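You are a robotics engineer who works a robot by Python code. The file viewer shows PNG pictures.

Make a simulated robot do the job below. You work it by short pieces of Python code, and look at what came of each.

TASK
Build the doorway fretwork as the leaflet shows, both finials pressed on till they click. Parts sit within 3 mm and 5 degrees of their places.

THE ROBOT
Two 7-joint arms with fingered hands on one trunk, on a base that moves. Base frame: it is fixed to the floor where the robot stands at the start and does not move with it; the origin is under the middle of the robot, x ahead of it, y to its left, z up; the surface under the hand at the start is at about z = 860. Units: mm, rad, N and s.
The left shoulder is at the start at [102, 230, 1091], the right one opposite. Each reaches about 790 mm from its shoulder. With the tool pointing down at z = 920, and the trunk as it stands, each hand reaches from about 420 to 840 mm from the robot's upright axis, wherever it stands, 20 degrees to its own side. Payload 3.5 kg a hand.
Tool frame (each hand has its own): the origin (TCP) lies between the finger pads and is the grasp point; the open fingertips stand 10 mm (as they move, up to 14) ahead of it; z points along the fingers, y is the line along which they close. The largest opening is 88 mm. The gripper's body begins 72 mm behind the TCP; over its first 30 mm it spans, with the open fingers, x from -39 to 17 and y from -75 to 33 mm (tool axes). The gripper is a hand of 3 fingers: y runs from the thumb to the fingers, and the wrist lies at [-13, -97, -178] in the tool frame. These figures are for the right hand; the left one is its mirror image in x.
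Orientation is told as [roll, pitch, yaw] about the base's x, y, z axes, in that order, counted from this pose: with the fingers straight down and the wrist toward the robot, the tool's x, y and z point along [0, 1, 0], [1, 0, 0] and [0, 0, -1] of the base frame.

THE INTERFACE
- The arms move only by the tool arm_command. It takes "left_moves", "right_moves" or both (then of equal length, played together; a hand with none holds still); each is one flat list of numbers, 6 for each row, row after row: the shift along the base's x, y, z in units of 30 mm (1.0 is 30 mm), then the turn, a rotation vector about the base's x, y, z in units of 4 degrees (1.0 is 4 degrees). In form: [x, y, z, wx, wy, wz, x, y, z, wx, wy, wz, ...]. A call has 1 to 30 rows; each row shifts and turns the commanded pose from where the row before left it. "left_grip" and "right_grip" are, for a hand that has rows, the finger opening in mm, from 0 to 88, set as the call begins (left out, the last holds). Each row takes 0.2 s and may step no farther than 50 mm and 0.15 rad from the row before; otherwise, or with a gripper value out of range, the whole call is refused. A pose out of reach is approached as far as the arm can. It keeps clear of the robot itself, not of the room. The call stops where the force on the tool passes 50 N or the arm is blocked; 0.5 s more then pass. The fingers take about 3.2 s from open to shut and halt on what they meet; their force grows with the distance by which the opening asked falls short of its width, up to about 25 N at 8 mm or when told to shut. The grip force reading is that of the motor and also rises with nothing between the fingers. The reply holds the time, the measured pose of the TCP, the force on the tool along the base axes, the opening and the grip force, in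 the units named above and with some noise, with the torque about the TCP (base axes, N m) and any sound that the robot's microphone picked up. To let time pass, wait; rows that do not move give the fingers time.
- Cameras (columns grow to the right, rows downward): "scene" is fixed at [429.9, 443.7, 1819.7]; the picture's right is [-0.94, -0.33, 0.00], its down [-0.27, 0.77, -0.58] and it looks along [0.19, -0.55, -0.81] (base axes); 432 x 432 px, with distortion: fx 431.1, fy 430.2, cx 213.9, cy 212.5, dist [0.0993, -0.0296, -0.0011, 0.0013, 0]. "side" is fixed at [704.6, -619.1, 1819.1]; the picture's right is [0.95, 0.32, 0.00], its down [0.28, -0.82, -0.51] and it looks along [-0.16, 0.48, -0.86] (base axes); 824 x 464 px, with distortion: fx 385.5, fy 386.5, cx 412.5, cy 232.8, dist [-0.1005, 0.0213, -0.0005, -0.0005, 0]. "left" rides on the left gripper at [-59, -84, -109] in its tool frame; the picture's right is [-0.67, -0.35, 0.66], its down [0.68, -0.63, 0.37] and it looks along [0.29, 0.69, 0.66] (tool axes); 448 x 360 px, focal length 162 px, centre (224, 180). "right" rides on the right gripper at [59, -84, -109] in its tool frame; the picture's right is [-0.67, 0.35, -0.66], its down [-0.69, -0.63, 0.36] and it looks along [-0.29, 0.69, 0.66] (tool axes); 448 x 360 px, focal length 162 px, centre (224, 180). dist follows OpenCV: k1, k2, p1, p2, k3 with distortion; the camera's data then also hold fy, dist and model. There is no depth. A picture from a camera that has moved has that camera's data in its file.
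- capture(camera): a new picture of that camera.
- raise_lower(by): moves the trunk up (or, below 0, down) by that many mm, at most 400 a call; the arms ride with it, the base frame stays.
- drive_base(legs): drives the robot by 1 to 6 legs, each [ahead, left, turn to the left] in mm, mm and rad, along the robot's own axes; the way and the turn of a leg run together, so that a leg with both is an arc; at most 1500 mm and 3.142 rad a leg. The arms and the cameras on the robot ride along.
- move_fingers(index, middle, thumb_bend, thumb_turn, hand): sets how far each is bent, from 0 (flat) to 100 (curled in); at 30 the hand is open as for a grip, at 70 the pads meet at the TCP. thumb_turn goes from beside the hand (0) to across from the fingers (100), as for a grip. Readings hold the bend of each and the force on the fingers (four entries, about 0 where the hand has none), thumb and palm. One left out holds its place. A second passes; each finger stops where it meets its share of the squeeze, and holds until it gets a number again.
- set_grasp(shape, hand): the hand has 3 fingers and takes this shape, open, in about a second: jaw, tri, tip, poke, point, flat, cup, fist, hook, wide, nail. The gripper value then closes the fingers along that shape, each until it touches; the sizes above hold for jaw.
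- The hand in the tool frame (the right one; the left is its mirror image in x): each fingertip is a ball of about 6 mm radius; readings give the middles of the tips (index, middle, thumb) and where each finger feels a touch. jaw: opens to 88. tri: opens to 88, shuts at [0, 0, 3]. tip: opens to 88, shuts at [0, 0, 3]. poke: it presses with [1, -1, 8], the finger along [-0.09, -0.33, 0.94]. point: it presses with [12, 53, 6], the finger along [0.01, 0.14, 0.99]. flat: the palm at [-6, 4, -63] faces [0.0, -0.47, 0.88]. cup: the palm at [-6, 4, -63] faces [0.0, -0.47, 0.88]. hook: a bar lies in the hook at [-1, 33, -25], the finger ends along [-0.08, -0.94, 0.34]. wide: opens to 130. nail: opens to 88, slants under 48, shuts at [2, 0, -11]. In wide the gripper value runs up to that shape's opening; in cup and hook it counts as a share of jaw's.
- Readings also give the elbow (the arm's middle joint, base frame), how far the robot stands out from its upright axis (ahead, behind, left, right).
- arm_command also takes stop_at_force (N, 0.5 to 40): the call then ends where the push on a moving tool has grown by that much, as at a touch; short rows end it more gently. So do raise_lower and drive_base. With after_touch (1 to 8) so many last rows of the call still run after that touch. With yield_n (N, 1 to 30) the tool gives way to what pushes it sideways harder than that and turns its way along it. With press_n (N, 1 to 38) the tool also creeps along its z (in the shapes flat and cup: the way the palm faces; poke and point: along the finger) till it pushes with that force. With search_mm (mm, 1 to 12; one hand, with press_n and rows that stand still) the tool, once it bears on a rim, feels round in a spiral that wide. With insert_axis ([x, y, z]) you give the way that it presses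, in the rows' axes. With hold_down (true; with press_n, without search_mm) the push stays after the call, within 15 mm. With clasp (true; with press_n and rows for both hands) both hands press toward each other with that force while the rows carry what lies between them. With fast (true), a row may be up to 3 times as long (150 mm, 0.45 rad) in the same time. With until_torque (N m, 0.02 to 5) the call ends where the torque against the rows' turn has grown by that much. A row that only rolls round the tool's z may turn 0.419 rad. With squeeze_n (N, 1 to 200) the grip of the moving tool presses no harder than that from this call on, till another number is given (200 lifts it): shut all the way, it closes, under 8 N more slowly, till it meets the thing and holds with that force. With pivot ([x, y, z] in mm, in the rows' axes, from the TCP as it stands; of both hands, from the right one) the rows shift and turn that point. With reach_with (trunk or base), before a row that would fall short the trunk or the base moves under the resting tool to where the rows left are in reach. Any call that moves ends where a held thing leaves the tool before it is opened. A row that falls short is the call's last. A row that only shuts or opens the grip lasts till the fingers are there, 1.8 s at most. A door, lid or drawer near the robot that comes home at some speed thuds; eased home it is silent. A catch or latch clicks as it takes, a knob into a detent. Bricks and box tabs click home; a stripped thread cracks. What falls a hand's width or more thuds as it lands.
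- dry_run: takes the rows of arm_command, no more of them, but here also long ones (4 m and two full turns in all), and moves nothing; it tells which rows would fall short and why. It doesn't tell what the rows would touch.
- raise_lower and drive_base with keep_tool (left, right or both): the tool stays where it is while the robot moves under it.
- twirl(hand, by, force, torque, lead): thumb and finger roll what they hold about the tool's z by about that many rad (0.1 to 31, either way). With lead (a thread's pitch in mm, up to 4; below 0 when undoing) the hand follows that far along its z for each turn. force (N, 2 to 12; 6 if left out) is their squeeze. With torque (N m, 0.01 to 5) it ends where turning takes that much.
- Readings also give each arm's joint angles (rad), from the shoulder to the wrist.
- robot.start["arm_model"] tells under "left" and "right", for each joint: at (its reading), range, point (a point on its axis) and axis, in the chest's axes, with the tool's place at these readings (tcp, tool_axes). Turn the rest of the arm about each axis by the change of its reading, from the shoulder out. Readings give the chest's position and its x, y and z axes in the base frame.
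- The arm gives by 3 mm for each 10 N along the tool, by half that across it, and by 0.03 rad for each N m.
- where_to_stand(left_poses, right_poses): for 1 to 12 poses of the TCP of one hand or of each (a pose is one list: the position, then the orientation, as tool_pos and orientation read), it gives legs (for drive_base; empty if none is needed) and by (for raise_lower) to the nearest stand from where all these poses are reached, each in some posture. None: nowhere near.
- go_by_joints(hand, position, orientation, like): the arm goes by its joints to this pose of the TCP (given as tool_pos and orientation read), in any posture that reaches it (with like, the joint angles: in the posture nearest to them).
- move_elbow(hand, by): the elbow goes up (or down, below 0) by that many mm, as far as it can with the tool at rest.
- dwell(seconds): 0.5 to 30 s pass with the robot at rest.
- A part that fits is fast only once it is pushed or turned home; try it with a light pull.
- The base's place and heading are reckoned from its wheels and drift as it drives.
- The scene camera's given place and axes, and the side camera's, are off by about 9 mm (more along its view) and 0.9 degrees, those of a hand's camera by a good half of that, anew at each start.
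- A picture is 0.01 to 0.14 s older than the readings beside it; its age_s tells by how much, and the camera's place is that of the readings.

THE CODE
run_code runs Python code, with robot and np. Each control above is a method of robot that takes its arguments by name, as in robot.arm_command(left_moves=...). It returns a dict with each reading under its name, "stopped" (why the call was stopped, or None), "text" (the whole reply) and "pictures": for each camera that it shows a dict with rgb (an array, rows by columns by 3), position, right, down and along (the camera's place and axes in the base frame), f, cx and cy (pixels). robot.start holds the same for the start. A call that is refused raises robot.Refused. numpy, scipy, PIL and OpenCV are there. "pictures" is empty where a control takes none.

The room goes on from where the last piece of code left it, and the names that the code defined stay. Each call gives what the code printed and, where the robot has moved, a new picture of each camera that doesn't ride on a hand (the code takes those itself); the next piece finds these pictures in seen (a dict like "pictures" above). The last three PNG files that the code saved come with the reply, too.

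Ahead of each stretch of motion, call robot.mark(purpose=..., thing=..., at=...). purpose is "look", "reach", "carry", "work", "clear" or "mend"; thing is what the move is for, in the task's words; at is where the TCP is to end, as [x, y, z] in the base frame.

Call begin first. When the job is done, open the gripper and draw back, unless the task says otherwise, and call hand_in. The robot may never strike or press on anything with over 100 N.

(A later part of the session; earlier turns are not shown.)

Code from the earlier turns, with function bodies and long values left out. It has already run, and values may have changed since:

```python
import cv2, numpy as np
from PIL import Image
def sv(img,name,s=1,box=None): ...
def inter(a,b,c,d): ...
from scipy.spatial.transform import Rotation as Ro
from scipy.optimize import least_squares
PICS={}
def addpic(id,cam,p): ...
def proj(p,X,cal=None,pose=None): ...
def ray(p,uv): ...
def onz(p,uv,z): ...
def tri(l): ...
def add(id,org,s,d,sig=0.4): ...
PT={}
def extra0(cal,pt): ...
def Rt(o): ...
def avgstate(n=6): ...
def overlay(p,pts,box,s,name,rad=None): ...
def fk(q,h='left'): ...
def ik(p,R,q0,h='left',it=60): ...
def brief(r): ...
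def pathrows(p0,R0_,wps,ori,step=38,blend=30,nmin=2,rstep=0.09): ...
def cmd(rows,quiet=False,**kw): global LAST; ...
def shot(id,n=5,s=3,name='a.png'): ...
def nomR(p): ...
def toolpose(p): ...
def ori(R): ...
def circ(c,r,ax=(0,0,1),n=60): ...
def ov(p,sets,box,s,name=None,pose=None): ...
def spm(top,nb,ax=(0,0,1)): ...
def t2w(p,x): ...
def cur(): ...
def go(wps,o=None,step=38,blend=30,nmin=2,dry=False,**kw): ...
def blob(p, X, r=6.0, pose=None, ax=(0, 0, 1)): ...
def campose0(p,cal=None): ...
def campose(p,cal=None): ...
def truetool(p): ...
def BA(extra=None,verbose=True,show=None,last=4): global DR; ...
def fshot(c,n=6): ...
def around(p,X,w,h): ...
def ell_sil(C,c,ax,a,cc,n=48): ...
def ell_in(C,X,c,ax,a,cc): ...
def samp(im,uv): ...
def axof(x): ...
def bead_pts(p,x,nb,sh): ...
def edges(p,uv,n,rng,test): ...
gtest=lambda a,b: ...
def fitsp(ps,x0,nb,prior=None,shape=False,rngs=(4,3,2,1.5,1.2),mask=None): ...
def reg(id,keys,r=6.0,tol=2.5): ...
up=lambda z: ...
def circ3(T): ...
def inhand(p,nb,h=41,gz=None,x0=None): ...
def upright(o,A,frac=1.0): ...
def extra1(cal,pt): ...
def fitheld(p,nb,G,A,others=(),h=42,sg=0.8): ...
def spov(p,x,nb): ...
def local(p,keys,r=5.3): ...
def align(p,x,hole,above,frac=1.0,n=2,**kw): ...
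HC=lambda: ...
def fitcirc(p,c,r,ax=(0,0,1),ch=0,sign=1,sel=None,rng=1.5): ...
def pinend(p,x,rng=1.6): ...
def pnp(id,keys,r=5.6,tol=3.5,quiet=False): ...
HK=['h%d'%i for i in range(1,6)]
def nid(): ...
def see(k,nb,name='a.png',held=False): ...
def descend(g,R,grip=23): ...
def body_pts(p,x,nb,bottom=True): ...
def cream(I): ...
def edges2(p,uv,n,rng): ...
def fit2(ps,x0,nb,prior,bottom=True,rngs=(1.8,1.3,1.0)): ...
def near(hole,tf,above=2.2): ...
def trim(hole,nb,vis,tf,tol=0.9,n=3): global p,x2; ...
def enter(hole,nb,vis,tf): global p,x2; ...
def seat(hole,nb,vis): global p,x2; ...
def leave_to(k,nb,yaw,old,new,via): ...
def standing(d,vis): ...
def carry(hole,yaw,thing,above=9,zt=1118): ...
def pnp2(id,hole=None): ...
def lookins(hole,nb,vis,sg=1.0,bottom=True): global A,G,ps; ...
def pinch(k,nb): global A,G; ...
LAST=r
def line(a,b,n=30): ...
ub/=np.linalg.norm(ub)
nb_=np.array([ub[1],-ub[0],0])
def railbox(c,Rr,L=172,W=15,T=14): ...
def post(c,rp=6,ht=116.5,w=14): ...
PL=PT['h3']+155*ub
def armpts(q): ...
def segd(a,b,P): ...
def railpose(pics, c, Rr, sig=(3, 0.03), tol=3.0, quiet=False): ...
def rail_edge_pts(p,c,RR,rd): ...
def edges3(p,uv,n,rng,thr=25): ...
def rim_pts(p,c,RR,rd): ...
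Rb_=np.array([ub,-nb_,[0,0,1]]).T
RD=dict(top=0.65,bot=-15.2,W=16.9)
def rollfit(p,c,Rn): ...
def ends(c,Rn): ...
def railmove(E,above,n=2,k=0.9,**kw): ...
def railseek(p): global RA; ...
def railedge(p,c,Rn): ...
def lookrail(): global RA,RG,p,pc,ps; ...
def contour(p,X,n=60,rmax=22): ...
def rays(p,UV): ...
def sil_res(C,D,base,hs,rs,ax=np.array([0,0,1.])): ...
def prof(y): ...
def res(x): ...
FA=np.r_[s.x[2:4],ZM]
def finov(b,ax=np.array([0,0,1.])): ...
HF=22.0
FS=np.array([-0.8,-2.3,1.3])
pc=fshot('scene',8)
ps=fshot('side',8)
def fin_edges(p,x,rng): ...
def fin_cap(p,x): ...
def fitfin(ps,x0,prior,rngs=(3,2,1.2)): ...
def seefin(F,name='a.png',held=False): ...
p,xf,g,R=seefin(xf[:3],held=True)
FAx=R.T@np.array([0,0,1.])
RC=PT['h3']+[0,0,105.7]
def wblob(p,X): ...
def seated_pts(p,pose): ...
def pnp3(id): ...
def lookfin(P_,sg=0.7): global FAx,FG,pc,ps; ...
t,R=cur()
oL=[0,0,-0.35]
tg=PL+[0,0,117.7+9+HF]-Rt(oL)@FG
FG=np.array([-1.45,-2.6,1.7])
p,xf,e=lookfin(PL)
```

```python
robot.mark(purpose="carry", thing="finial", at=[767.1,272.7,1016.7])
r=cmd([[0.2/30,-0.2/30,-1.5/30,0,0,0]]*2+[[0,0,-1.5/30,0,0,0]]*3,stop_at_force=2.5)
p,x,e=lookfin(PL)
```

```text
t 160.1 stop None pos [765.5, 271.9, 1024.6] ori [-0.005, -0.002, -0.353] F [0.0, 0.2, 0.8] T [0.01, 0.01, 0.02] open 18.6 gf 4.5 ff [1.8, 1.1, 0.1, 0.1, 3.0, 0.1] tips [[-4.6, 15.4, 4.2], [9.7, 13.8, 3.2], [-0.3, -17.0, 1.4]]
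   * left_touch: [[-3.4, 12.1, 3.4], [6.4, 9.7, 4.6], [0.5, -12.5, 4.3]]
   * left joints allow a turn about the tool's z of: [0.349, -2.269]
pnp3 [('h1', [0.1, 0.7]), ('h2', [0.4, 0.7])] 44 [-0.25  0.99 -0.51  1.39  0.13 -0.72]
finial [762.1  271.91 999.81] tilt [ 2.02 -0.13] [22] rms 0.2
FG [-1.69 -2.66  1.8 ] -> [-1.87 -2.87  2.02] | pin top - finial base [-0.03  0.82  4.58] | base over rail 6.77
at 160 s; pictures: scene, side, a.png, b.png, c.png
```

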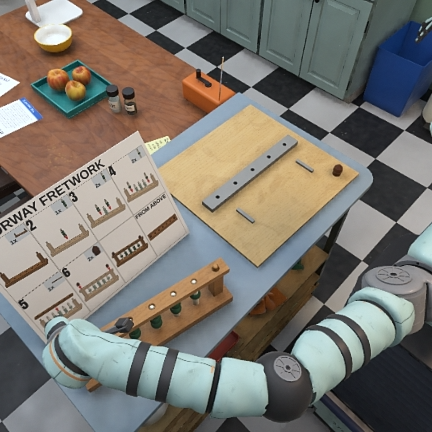

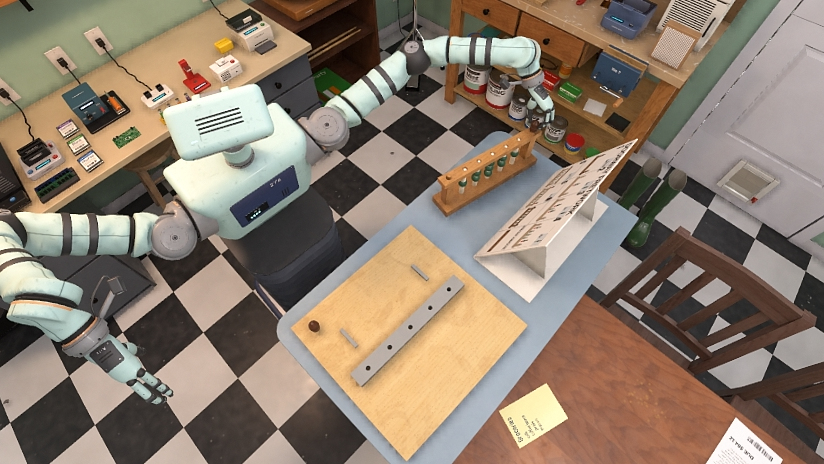

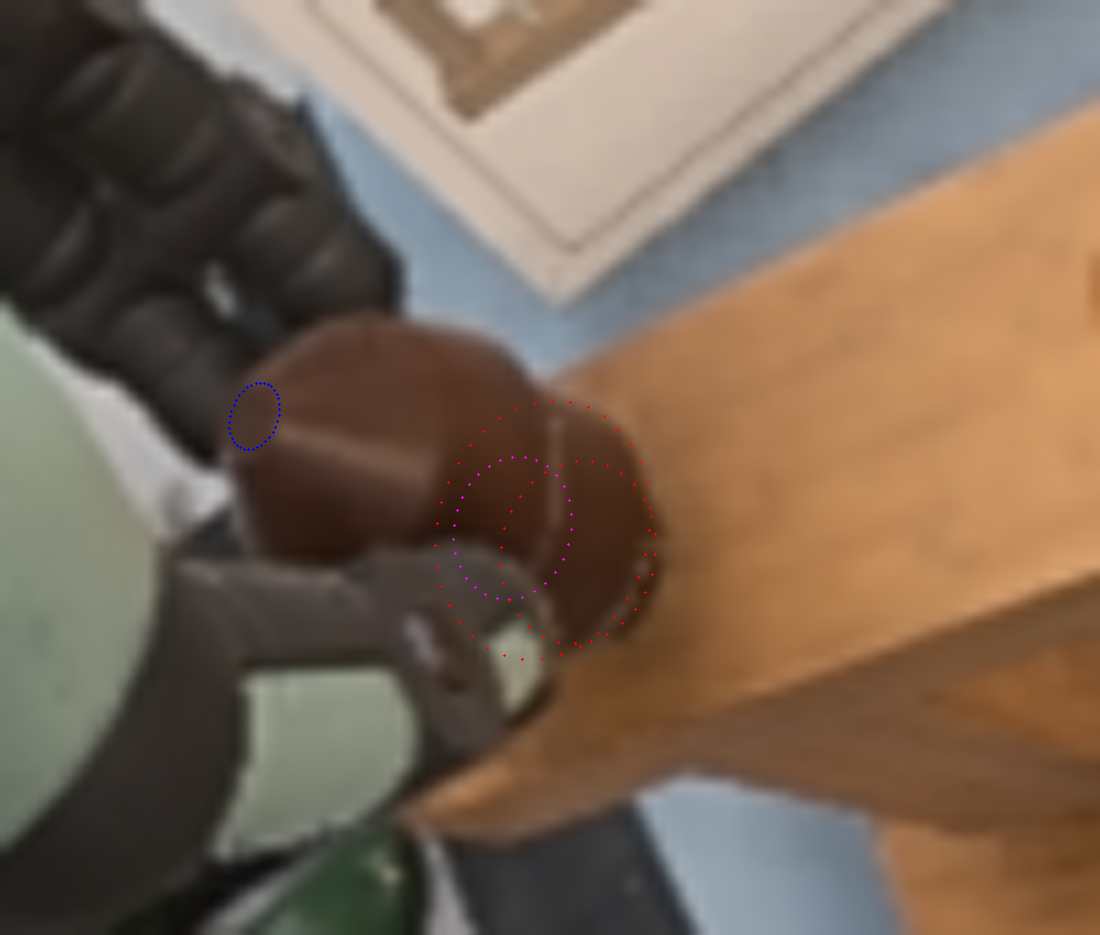

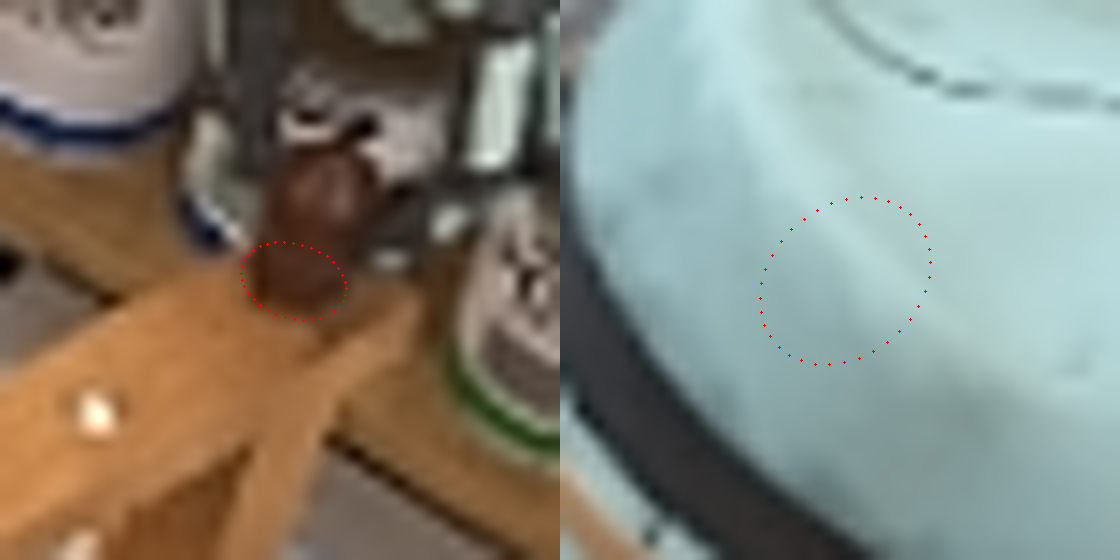

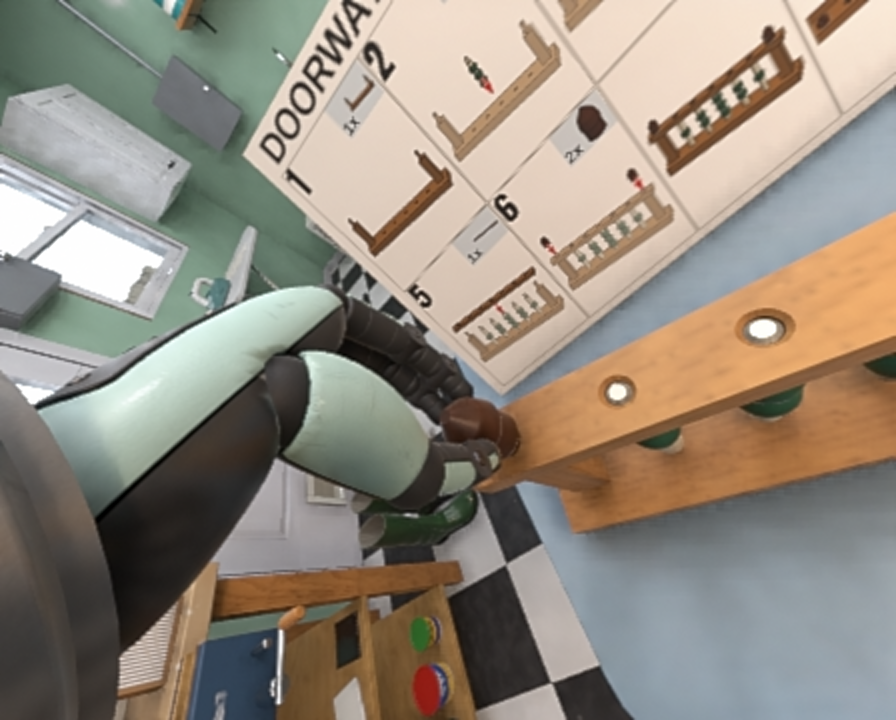

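```python
robot.mark(purpose="work", thing="finial", at=[766,272.3,1016.0])
r=cmd([[0,0.15/30,-1.5/30,0,0,0]]*4+[[0,0,-1.2/30,0,0,0]]*3,stop_at_force=10,left_grip=8,squeeze_n=14)
p,x,e=lookfin(PL,1.5)
```

```text
t 161.9 stop None pos [765.2, 273.4, 1018.0] ori [-0.002, -0.005, -0.35] F [2.2, -0.9, 7.5] T [-0.01, -0.13, 0.0] open 16.3 gf 14.1 ff [9.0, 8.7, 0.1, 0.0, 13.1, 0.0] tips [[-4.5, 14.4, 2.3], [10.2, 12.7, 2.7], [-0.6, -14.6, 2.3]]
   * left_touch: [[-4.6, 11.6, 3.8], [5.3, 11.3, 8.1], [-0.8, -12.0, 2.5]]
   * left joints allow a turn about the tool's z of: [0.349, -2.269]
   * heard: snap
pnp3 [('h1', [0.3, 0.6]), ('h2', [0.3, 0.8])] 43 [ 0.58  1.32 -0.99  1.89 -0.62 -0.46]
finial [761.39 272.01 993.51] tilt [ 1.84 -0.03] [30] rms 0.17
FG [-1.87 -2.87  2.02] -> [-2.   -2.9   2.01] | pin top - finial base [ 0.68  0.72 10.88] | base over rail 0.47
at 162 s; pictures: scene, side, a.png, b.png, c.png
```

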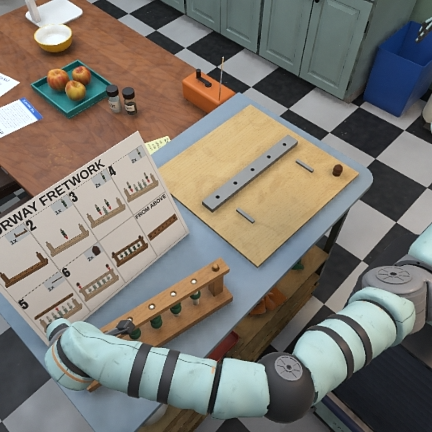

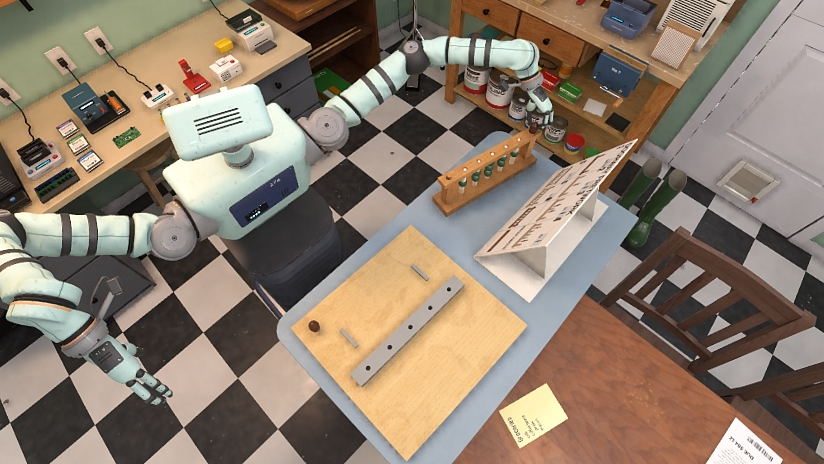

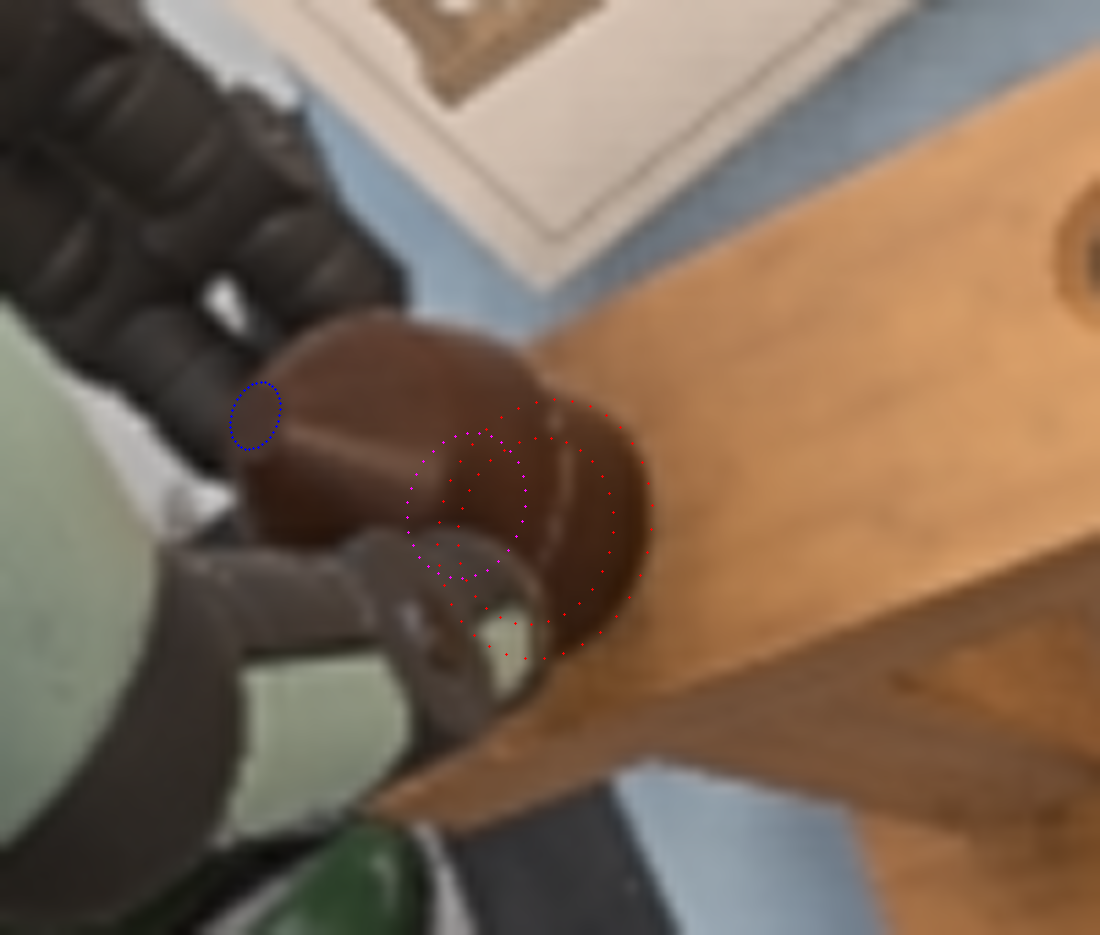

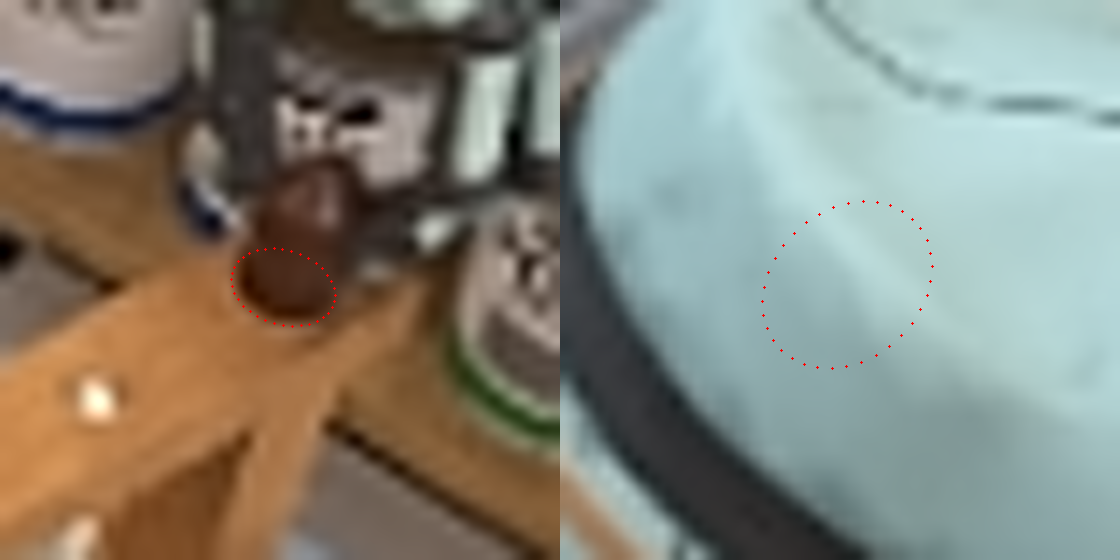

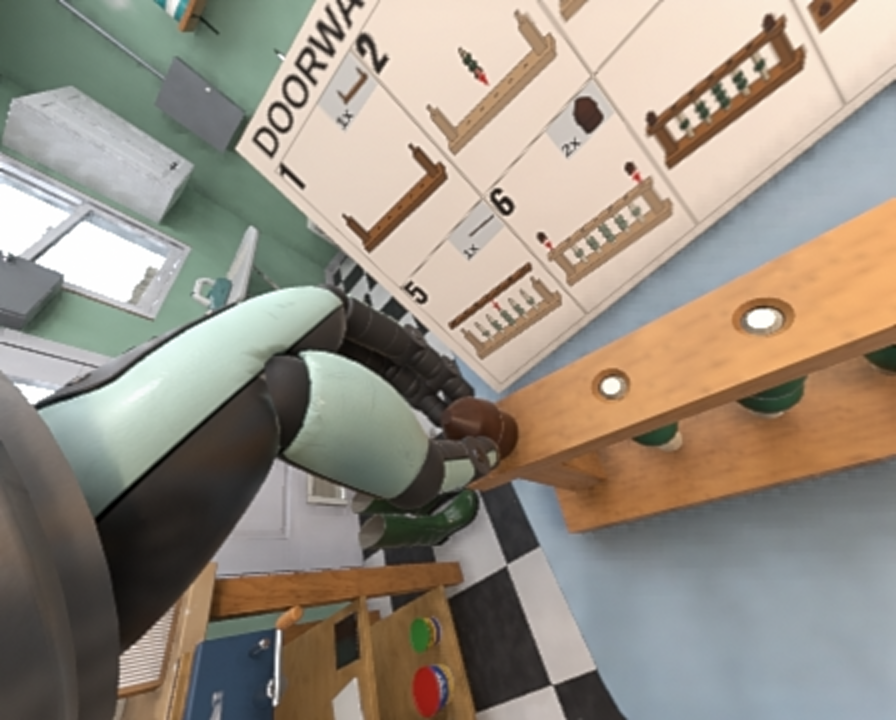

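```python
robot.mark(purpose="work", thing="finial", at=[765.5,273.2,1018.5])
r=cmd([[0,0,1.0/30,0,0,0]]*3+[[0]*6]*2)
p,x,e=lookfin(PL,1.5)
```

```text
t 162.9 stop None pos [765.2, 273.5, 1018.2] ori [-0.004, -0.005, -0.353] F [0.1, -2.2, 1.1] T [-0.01, -0.08, 0.03] open 16.2 gf 14.4 ff [8.8, 6.1, 0.0, 0.0, 12.3, 0.0] tips [[-4.5, 14.4, 2.3], [10.2, 12.7, 2.7], [-0.6, -14.6, 2.3]]
   * left_mean force: [0.14, -2.04, 1.54]
   * left_touch: [[-4.5, 11.2, 3.2], [6.7, 10.5, 7.4], [0.5, -11.8, 3.1]]
   * right_mean force: [0.36, 0.29, -0.28]
   * left joints allow a turn about the tool's z of: [0.349, -2.269]
pnp3 [('h1', [0.3, 0.6]), ('h2', [0.4, 0.8])] 45 [-0.13 -0.09 -0.66  0.26  0.03 -1.37]
finial [761.62 272.02 992.86] tilt [ 1.53 -0.15] [31] rms 0.19
FG [-2.   -2.9   2.01] -> [-2.13 -2.85  2.48] | pin top - finial base [ 0.45  0.71 11.54] | base over rail -0.19
at 163 s; pictures: scene, side, a.png, b.png, c.png
```

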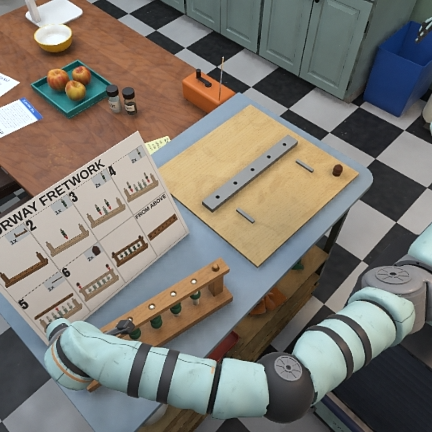

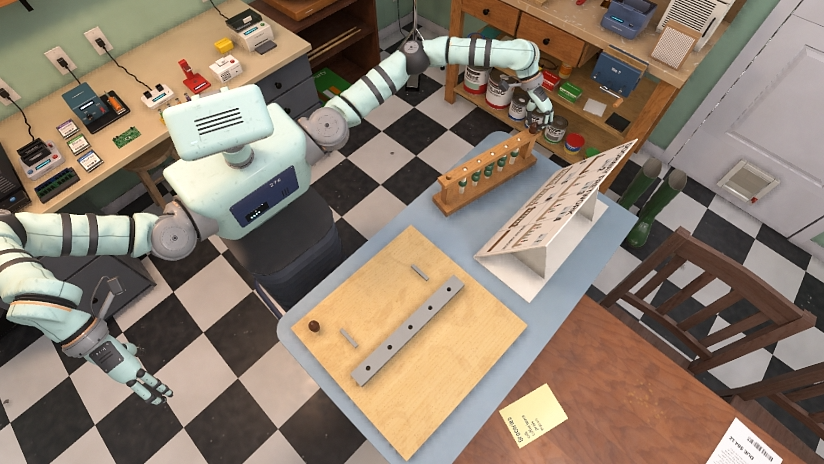

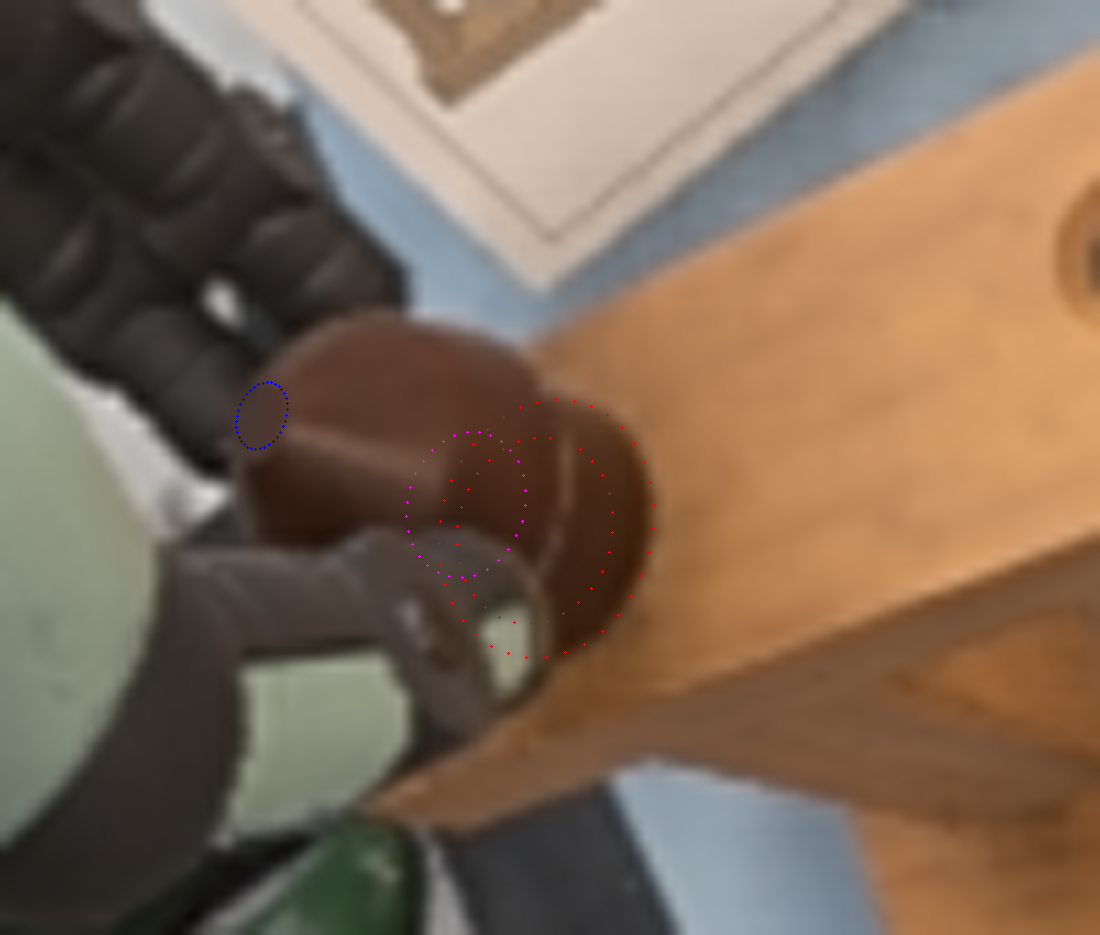

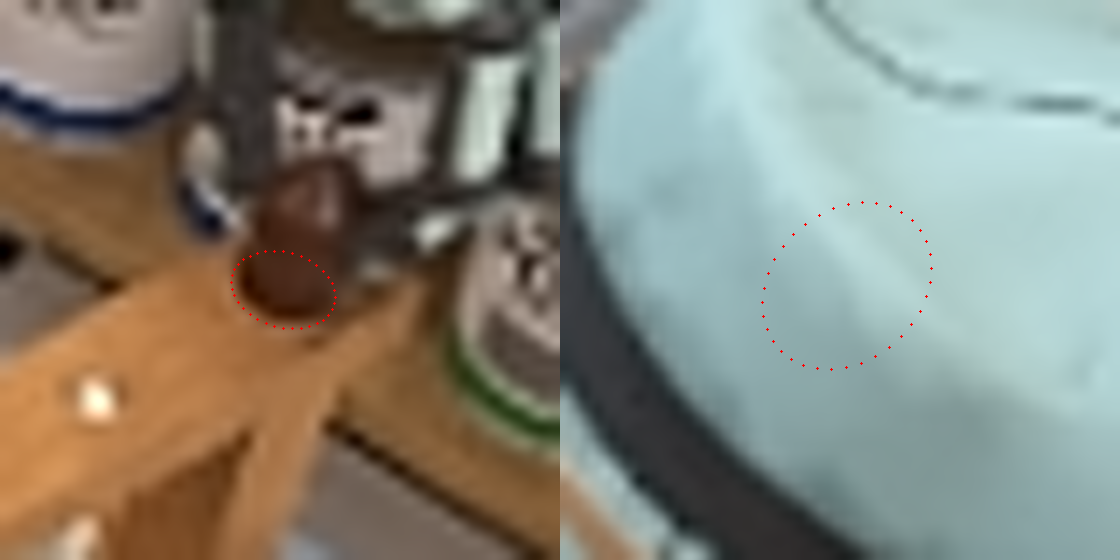

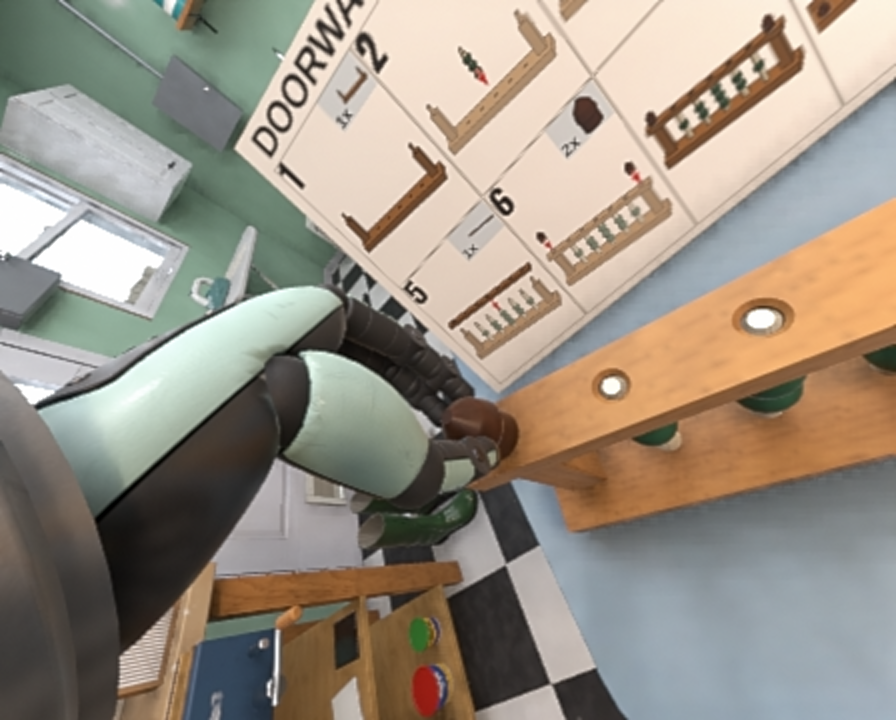

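```python
r=cmd([[0,-0.3/30,0.8/30,0,0,0]]*2+[[0]*6]*2)
p,x,e=lookfin(PL,1.5)
```

```text
t 164.0 stop None pos [765.4, 273.2, 1018.5] ori [-0.004, -0.005, -0.353] F [-1.7, -1.1, -0.8] T [-0.03, -0.04, 0.03] open 15.7 gf 13.6 ff [7.9, 5.1, 0.0, 0.0, 12.8, 0.0] tips [[-4.5, 14.4, 2.3], [10.2, 12.7, 2.7], [-0.9, -16.5, 1.9]]
   * left_mean force: [-1.31, -0.85, -0.8]
   * left_touch: [[-3.8, 10.2, 4.1], [5.9, 10.9, 8.5], [0.3, -11.9, 3.4]]
   * right_mean force: [0.02, 0.03, -0.12]
   * left joints allow a turn about the tool's z of: [0.349, -2.269]
pnp3 [('h1', [0.3, 0.7]), ('h2', [0.4, 0.8])] 45 [-0.32  0.   -0.43  0.34  0.09 -1.3 ]
finial [761.53 272.08 993.04] tilt [ 1.55 -0.42] [27] rms 0.18
FG [-2.13 -2.85  2.48] -> [-2.06 -3.02  2.81] | pin top - finial base [ 0.53  0.65 11.36] | base over rail -0.01
at 164 s; pictures: scene, side, a.png, b.png, c.png
```

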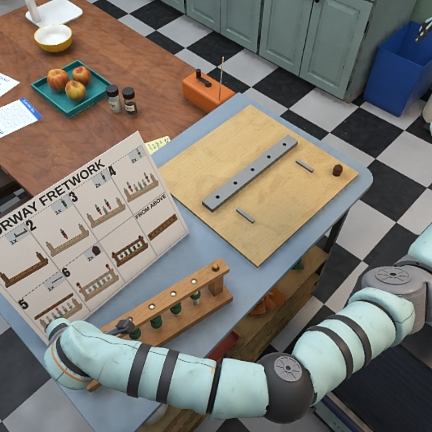

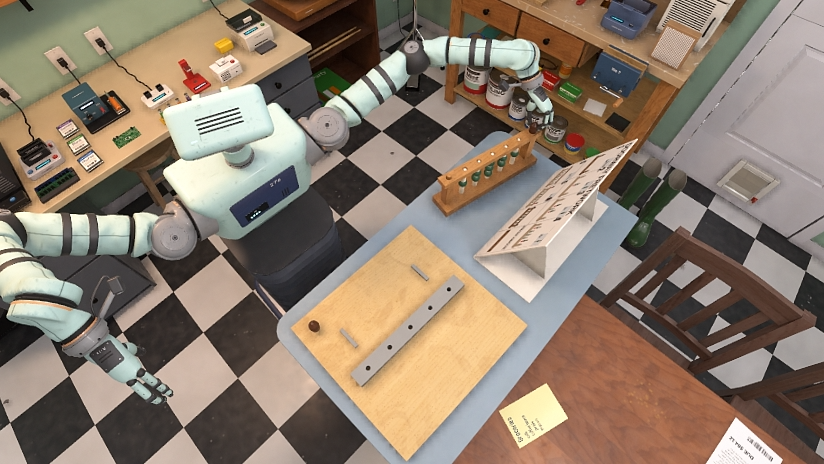

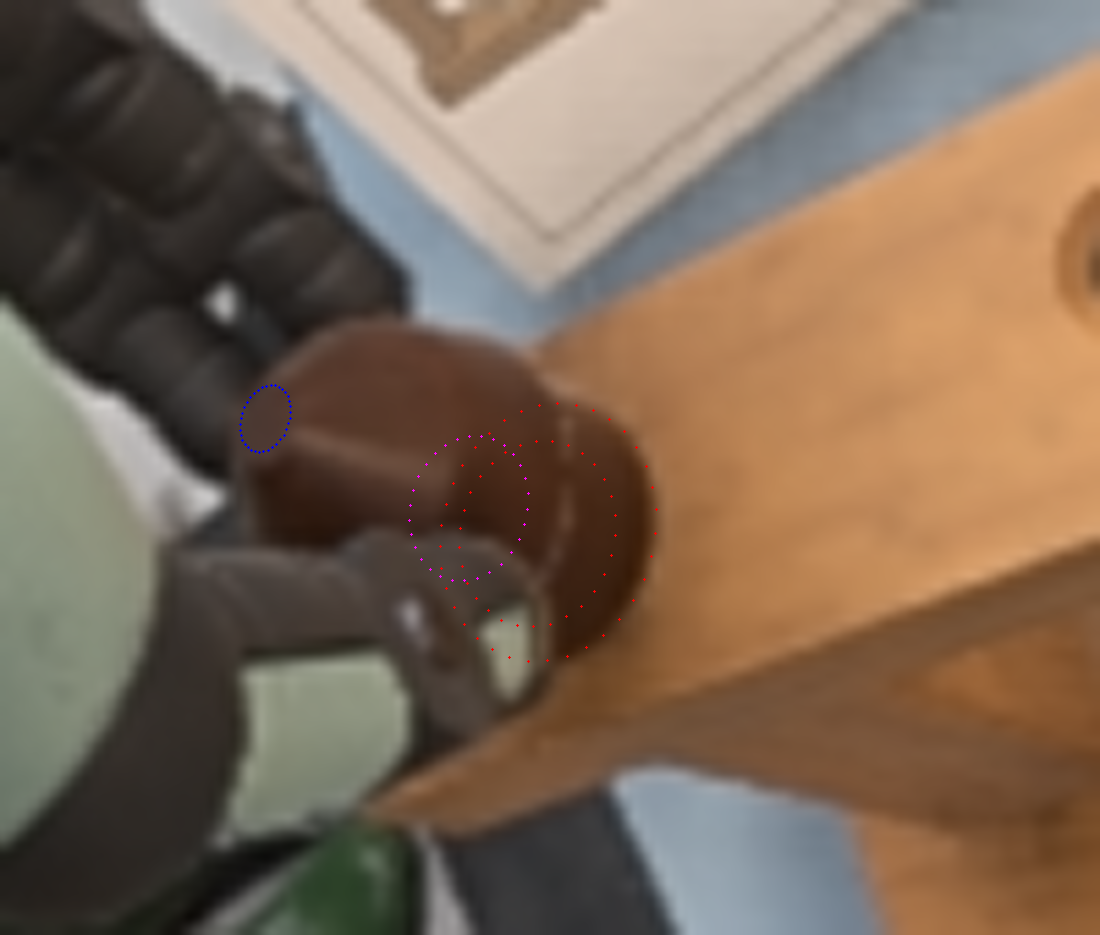

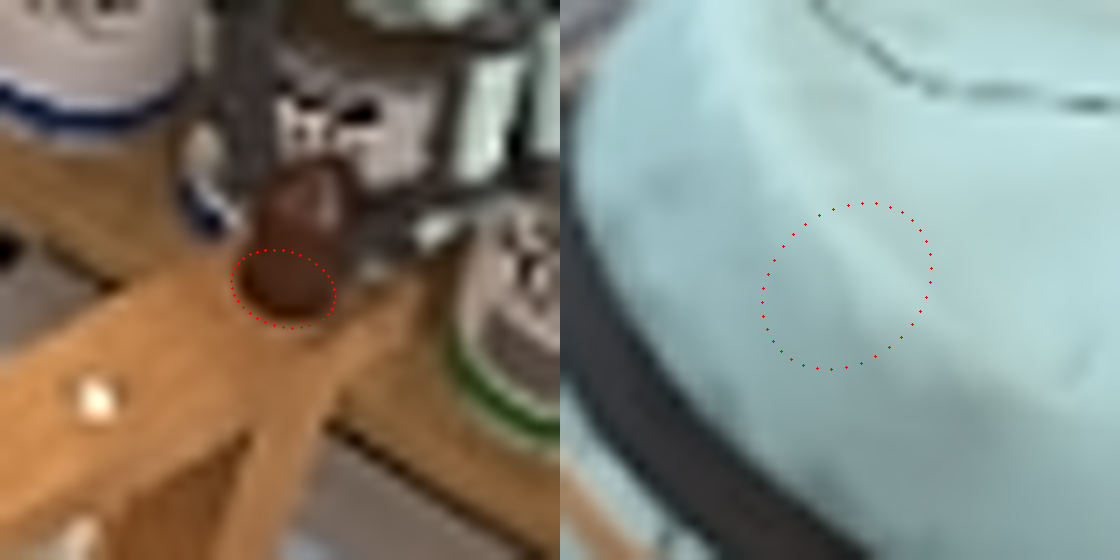

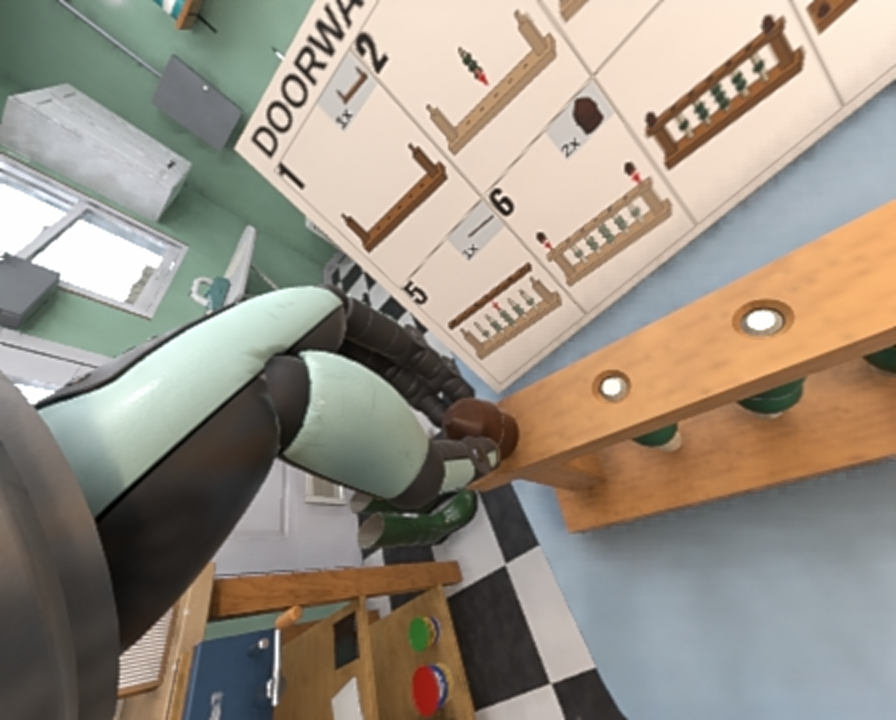

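```python
r=cmd([[-0.3/30,0,1.0/30,0,0,0]]+[[0]*6]*2)
p,x,e=lookfin(PL,1.5)
fz=r['left_mean force'][2] if 'left_mean force' in r else r['left_contact_force'][2]
print('fz',fz)
if fz<-1.2 and e[2]>10.2:
    robot.mark(purpose="clear", thing="finial", at=[765,273,1075])
    r=cmd([[0]*6],left_grip=42)
    p,x,e=lookfin(PL,3)
    o=[0,0,-0.9]; tg=FA+[0,0,HF]-Rt(o)@FS+[0,0,36]
    t,R=cur()
    d=go([t+[0,0,62],[610,20,1080],[480,-250,1040],tg+[0,0,30],tg],o,step=44,blend=38,dry=True)
    print(tg)
```

```text
t 164.7 stop None pos [764.7, 271.5, 1019.8] ori [-0.004, -0.003, -0.351] F [0.2, 0.3, -2.7] T [0.03, -0.04, 0.07] open 14.8 gf 14.2 ff [7.7, 5.5, 0.0, 0.0, 12.0, 0.1] tips [[-4.5, 14.4, 2.3], [10.2, 12.7, 2.7], [0.4, -15.9, 3.1]]
   * left_mean force: [-0.28, -0.12, -2.33]
   * left_touch: [[-4.2, 11.5, 4.0], [6.0, 10.7, 8.1], [-0.4, -12.8, 3.1]]
   * right_mean force: [0.15, 0.07, 0.16]
   * left joints allow a turn about the tool's z of: [0.349, -2.269]
pnp3 [('h1', [0.5, 0.5]), ('h2', [0.3, 0.9])] 48 [-0.6  -0.33 -1.5   0.3   0.81 -1.64]
finial [761.6 272.3 993.5] tilt [ 1.13 -0.88] [29] rms 0.18
FG [-2.06 -3.02  2.81] -> [-1.92 -3.12  3.11] | pin top - finial base [ 0.46  0.43 10.89] | base over rail 0.46
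fz -2.33
t 166.2 stop None pos [764.8, 271.2, 1019.2] ori [-0.004, -0.003, -0.353] F [0.1, -0.4, 0.8] T [0.01, 0.01, -0.02] open 41.3 gf 0.1 ff [0.0, 0.0, 0.1, 0.0, 0.1, 0.0] tips [[-5.6, 27.0, 4.4], [8.7, 27.9, 3.0], [-0.7, -28.5, 3.1]]
   * left_mean force: [0.07, -0.17, -0.71]
   * right_mean force: [0.0, -0.22, 0.17]
   * left joints allow a turn about the tool's z of: [0.349, -2.269]
pnp3 [('h1', [0.4, 0.5]), ('h2', [0.2, 0.9])] 47 [ 0.39 -0.47 -1.11 -0.17 -0.26 -0.88]
finial [760.85 272.2  994.38] tilt [ 0.81 -0.33] [51] rms 0.2
FG [-1.92 -3.12  3.11] -> [-1.64 -3.68  2.85] | pin top - finial base [ 1.22  0.53 10.02] | base over rail 1.33
every row is in reach
left fingertips at the last pose, as now bent (base frame): [[388.0, -467.0, 925.0], [399.0, -459.0, 926.0], [358.0, -421.0, 926.0]]
[ 374.82 -442.61  929.57]
at 166 s; pictures: scene, side, a.png, b.png, c.png
```

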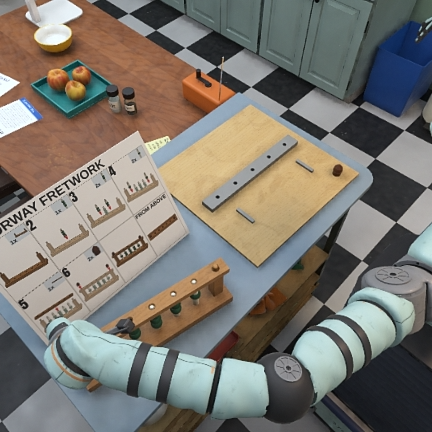

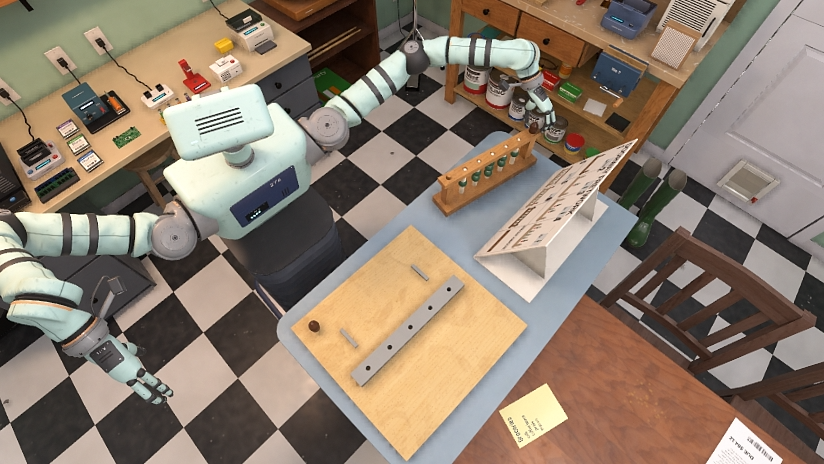

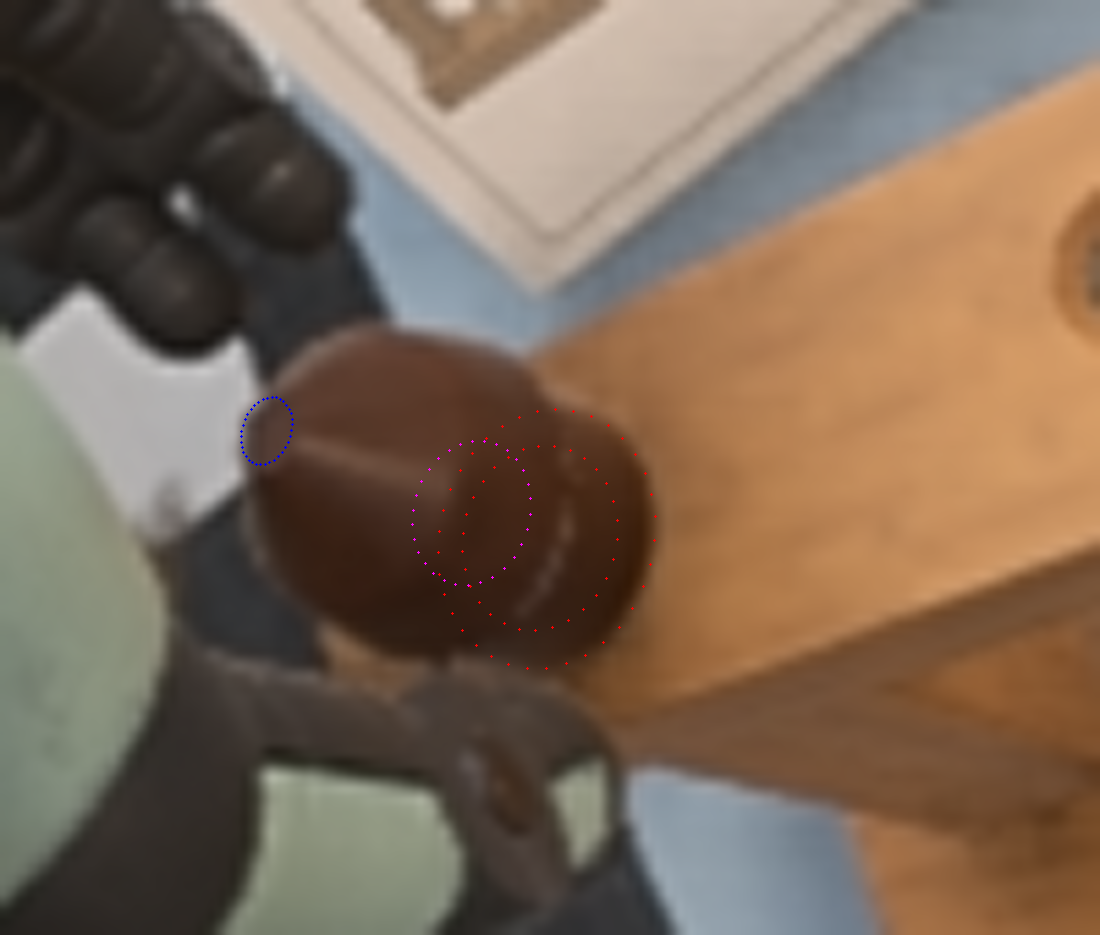

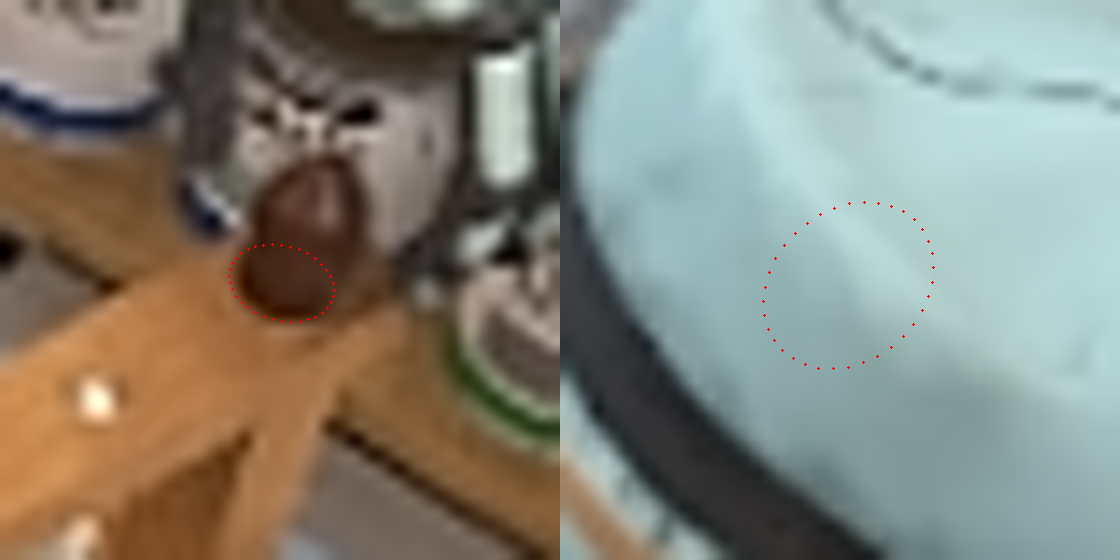

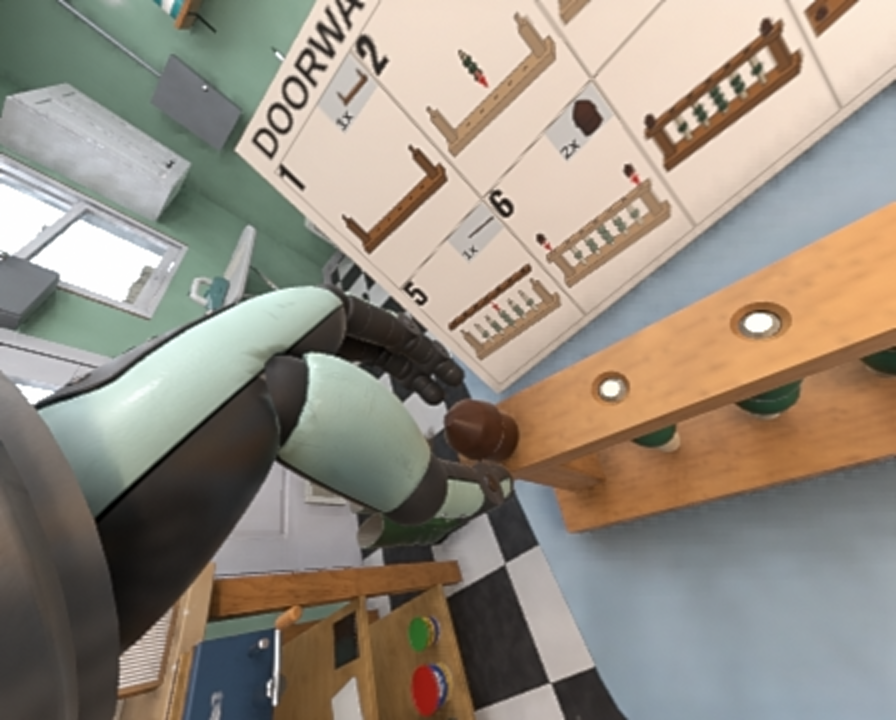

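```python
o=[0,0,-0.9]; tg=FA+[0,0,HF]-Rt(o)@FS+[0,0,36]
robot.mark(purpose="reach", thing="finial", at=[float(v) for v in tg-[0,0,36]])
t,R=cur()
r=go([t+[0,0,64],[610,20,1082],[480,-250,1040],tg+[0,0,30],tg],o,step=44,blend=38,left_grip=42)
p,x,g,R=seefin(FA)
sv(p['rgb'],'c.png',2)
```

```text
t 172.8 stop None pos [375.5, -441.0, 928.7] ori [0.006, 0.008, -0.902] F [-0.6, -0.5, -0.3] T [-0.02, 0.0, 0.04] open 41.4 gf 0.0 ff [0.0, 0.0, 0.1, 0.0, 0.0, 0.0] tips [[-5.6, 27.0, 4.4], [8.7, 27.9, 3.0], [-0.7, -28.5, 3.1]]
   * left joints allow a turn about the tool's z of: [2.443, -0.873]
   cam-derived [ 374.77 -441.31  928.55] [0.0039, 0.0057, -0.9004] aim [ 374.82 -442.61  929.57]
finial [ 372.9  -440.26  870.9 ] tilt [ 0.01 -0.01] [55] rms 0.22
bulb in tool [-0.95 -1.78 35.66]
at 173 s; pictures: scene, side, a.png, c.png
```

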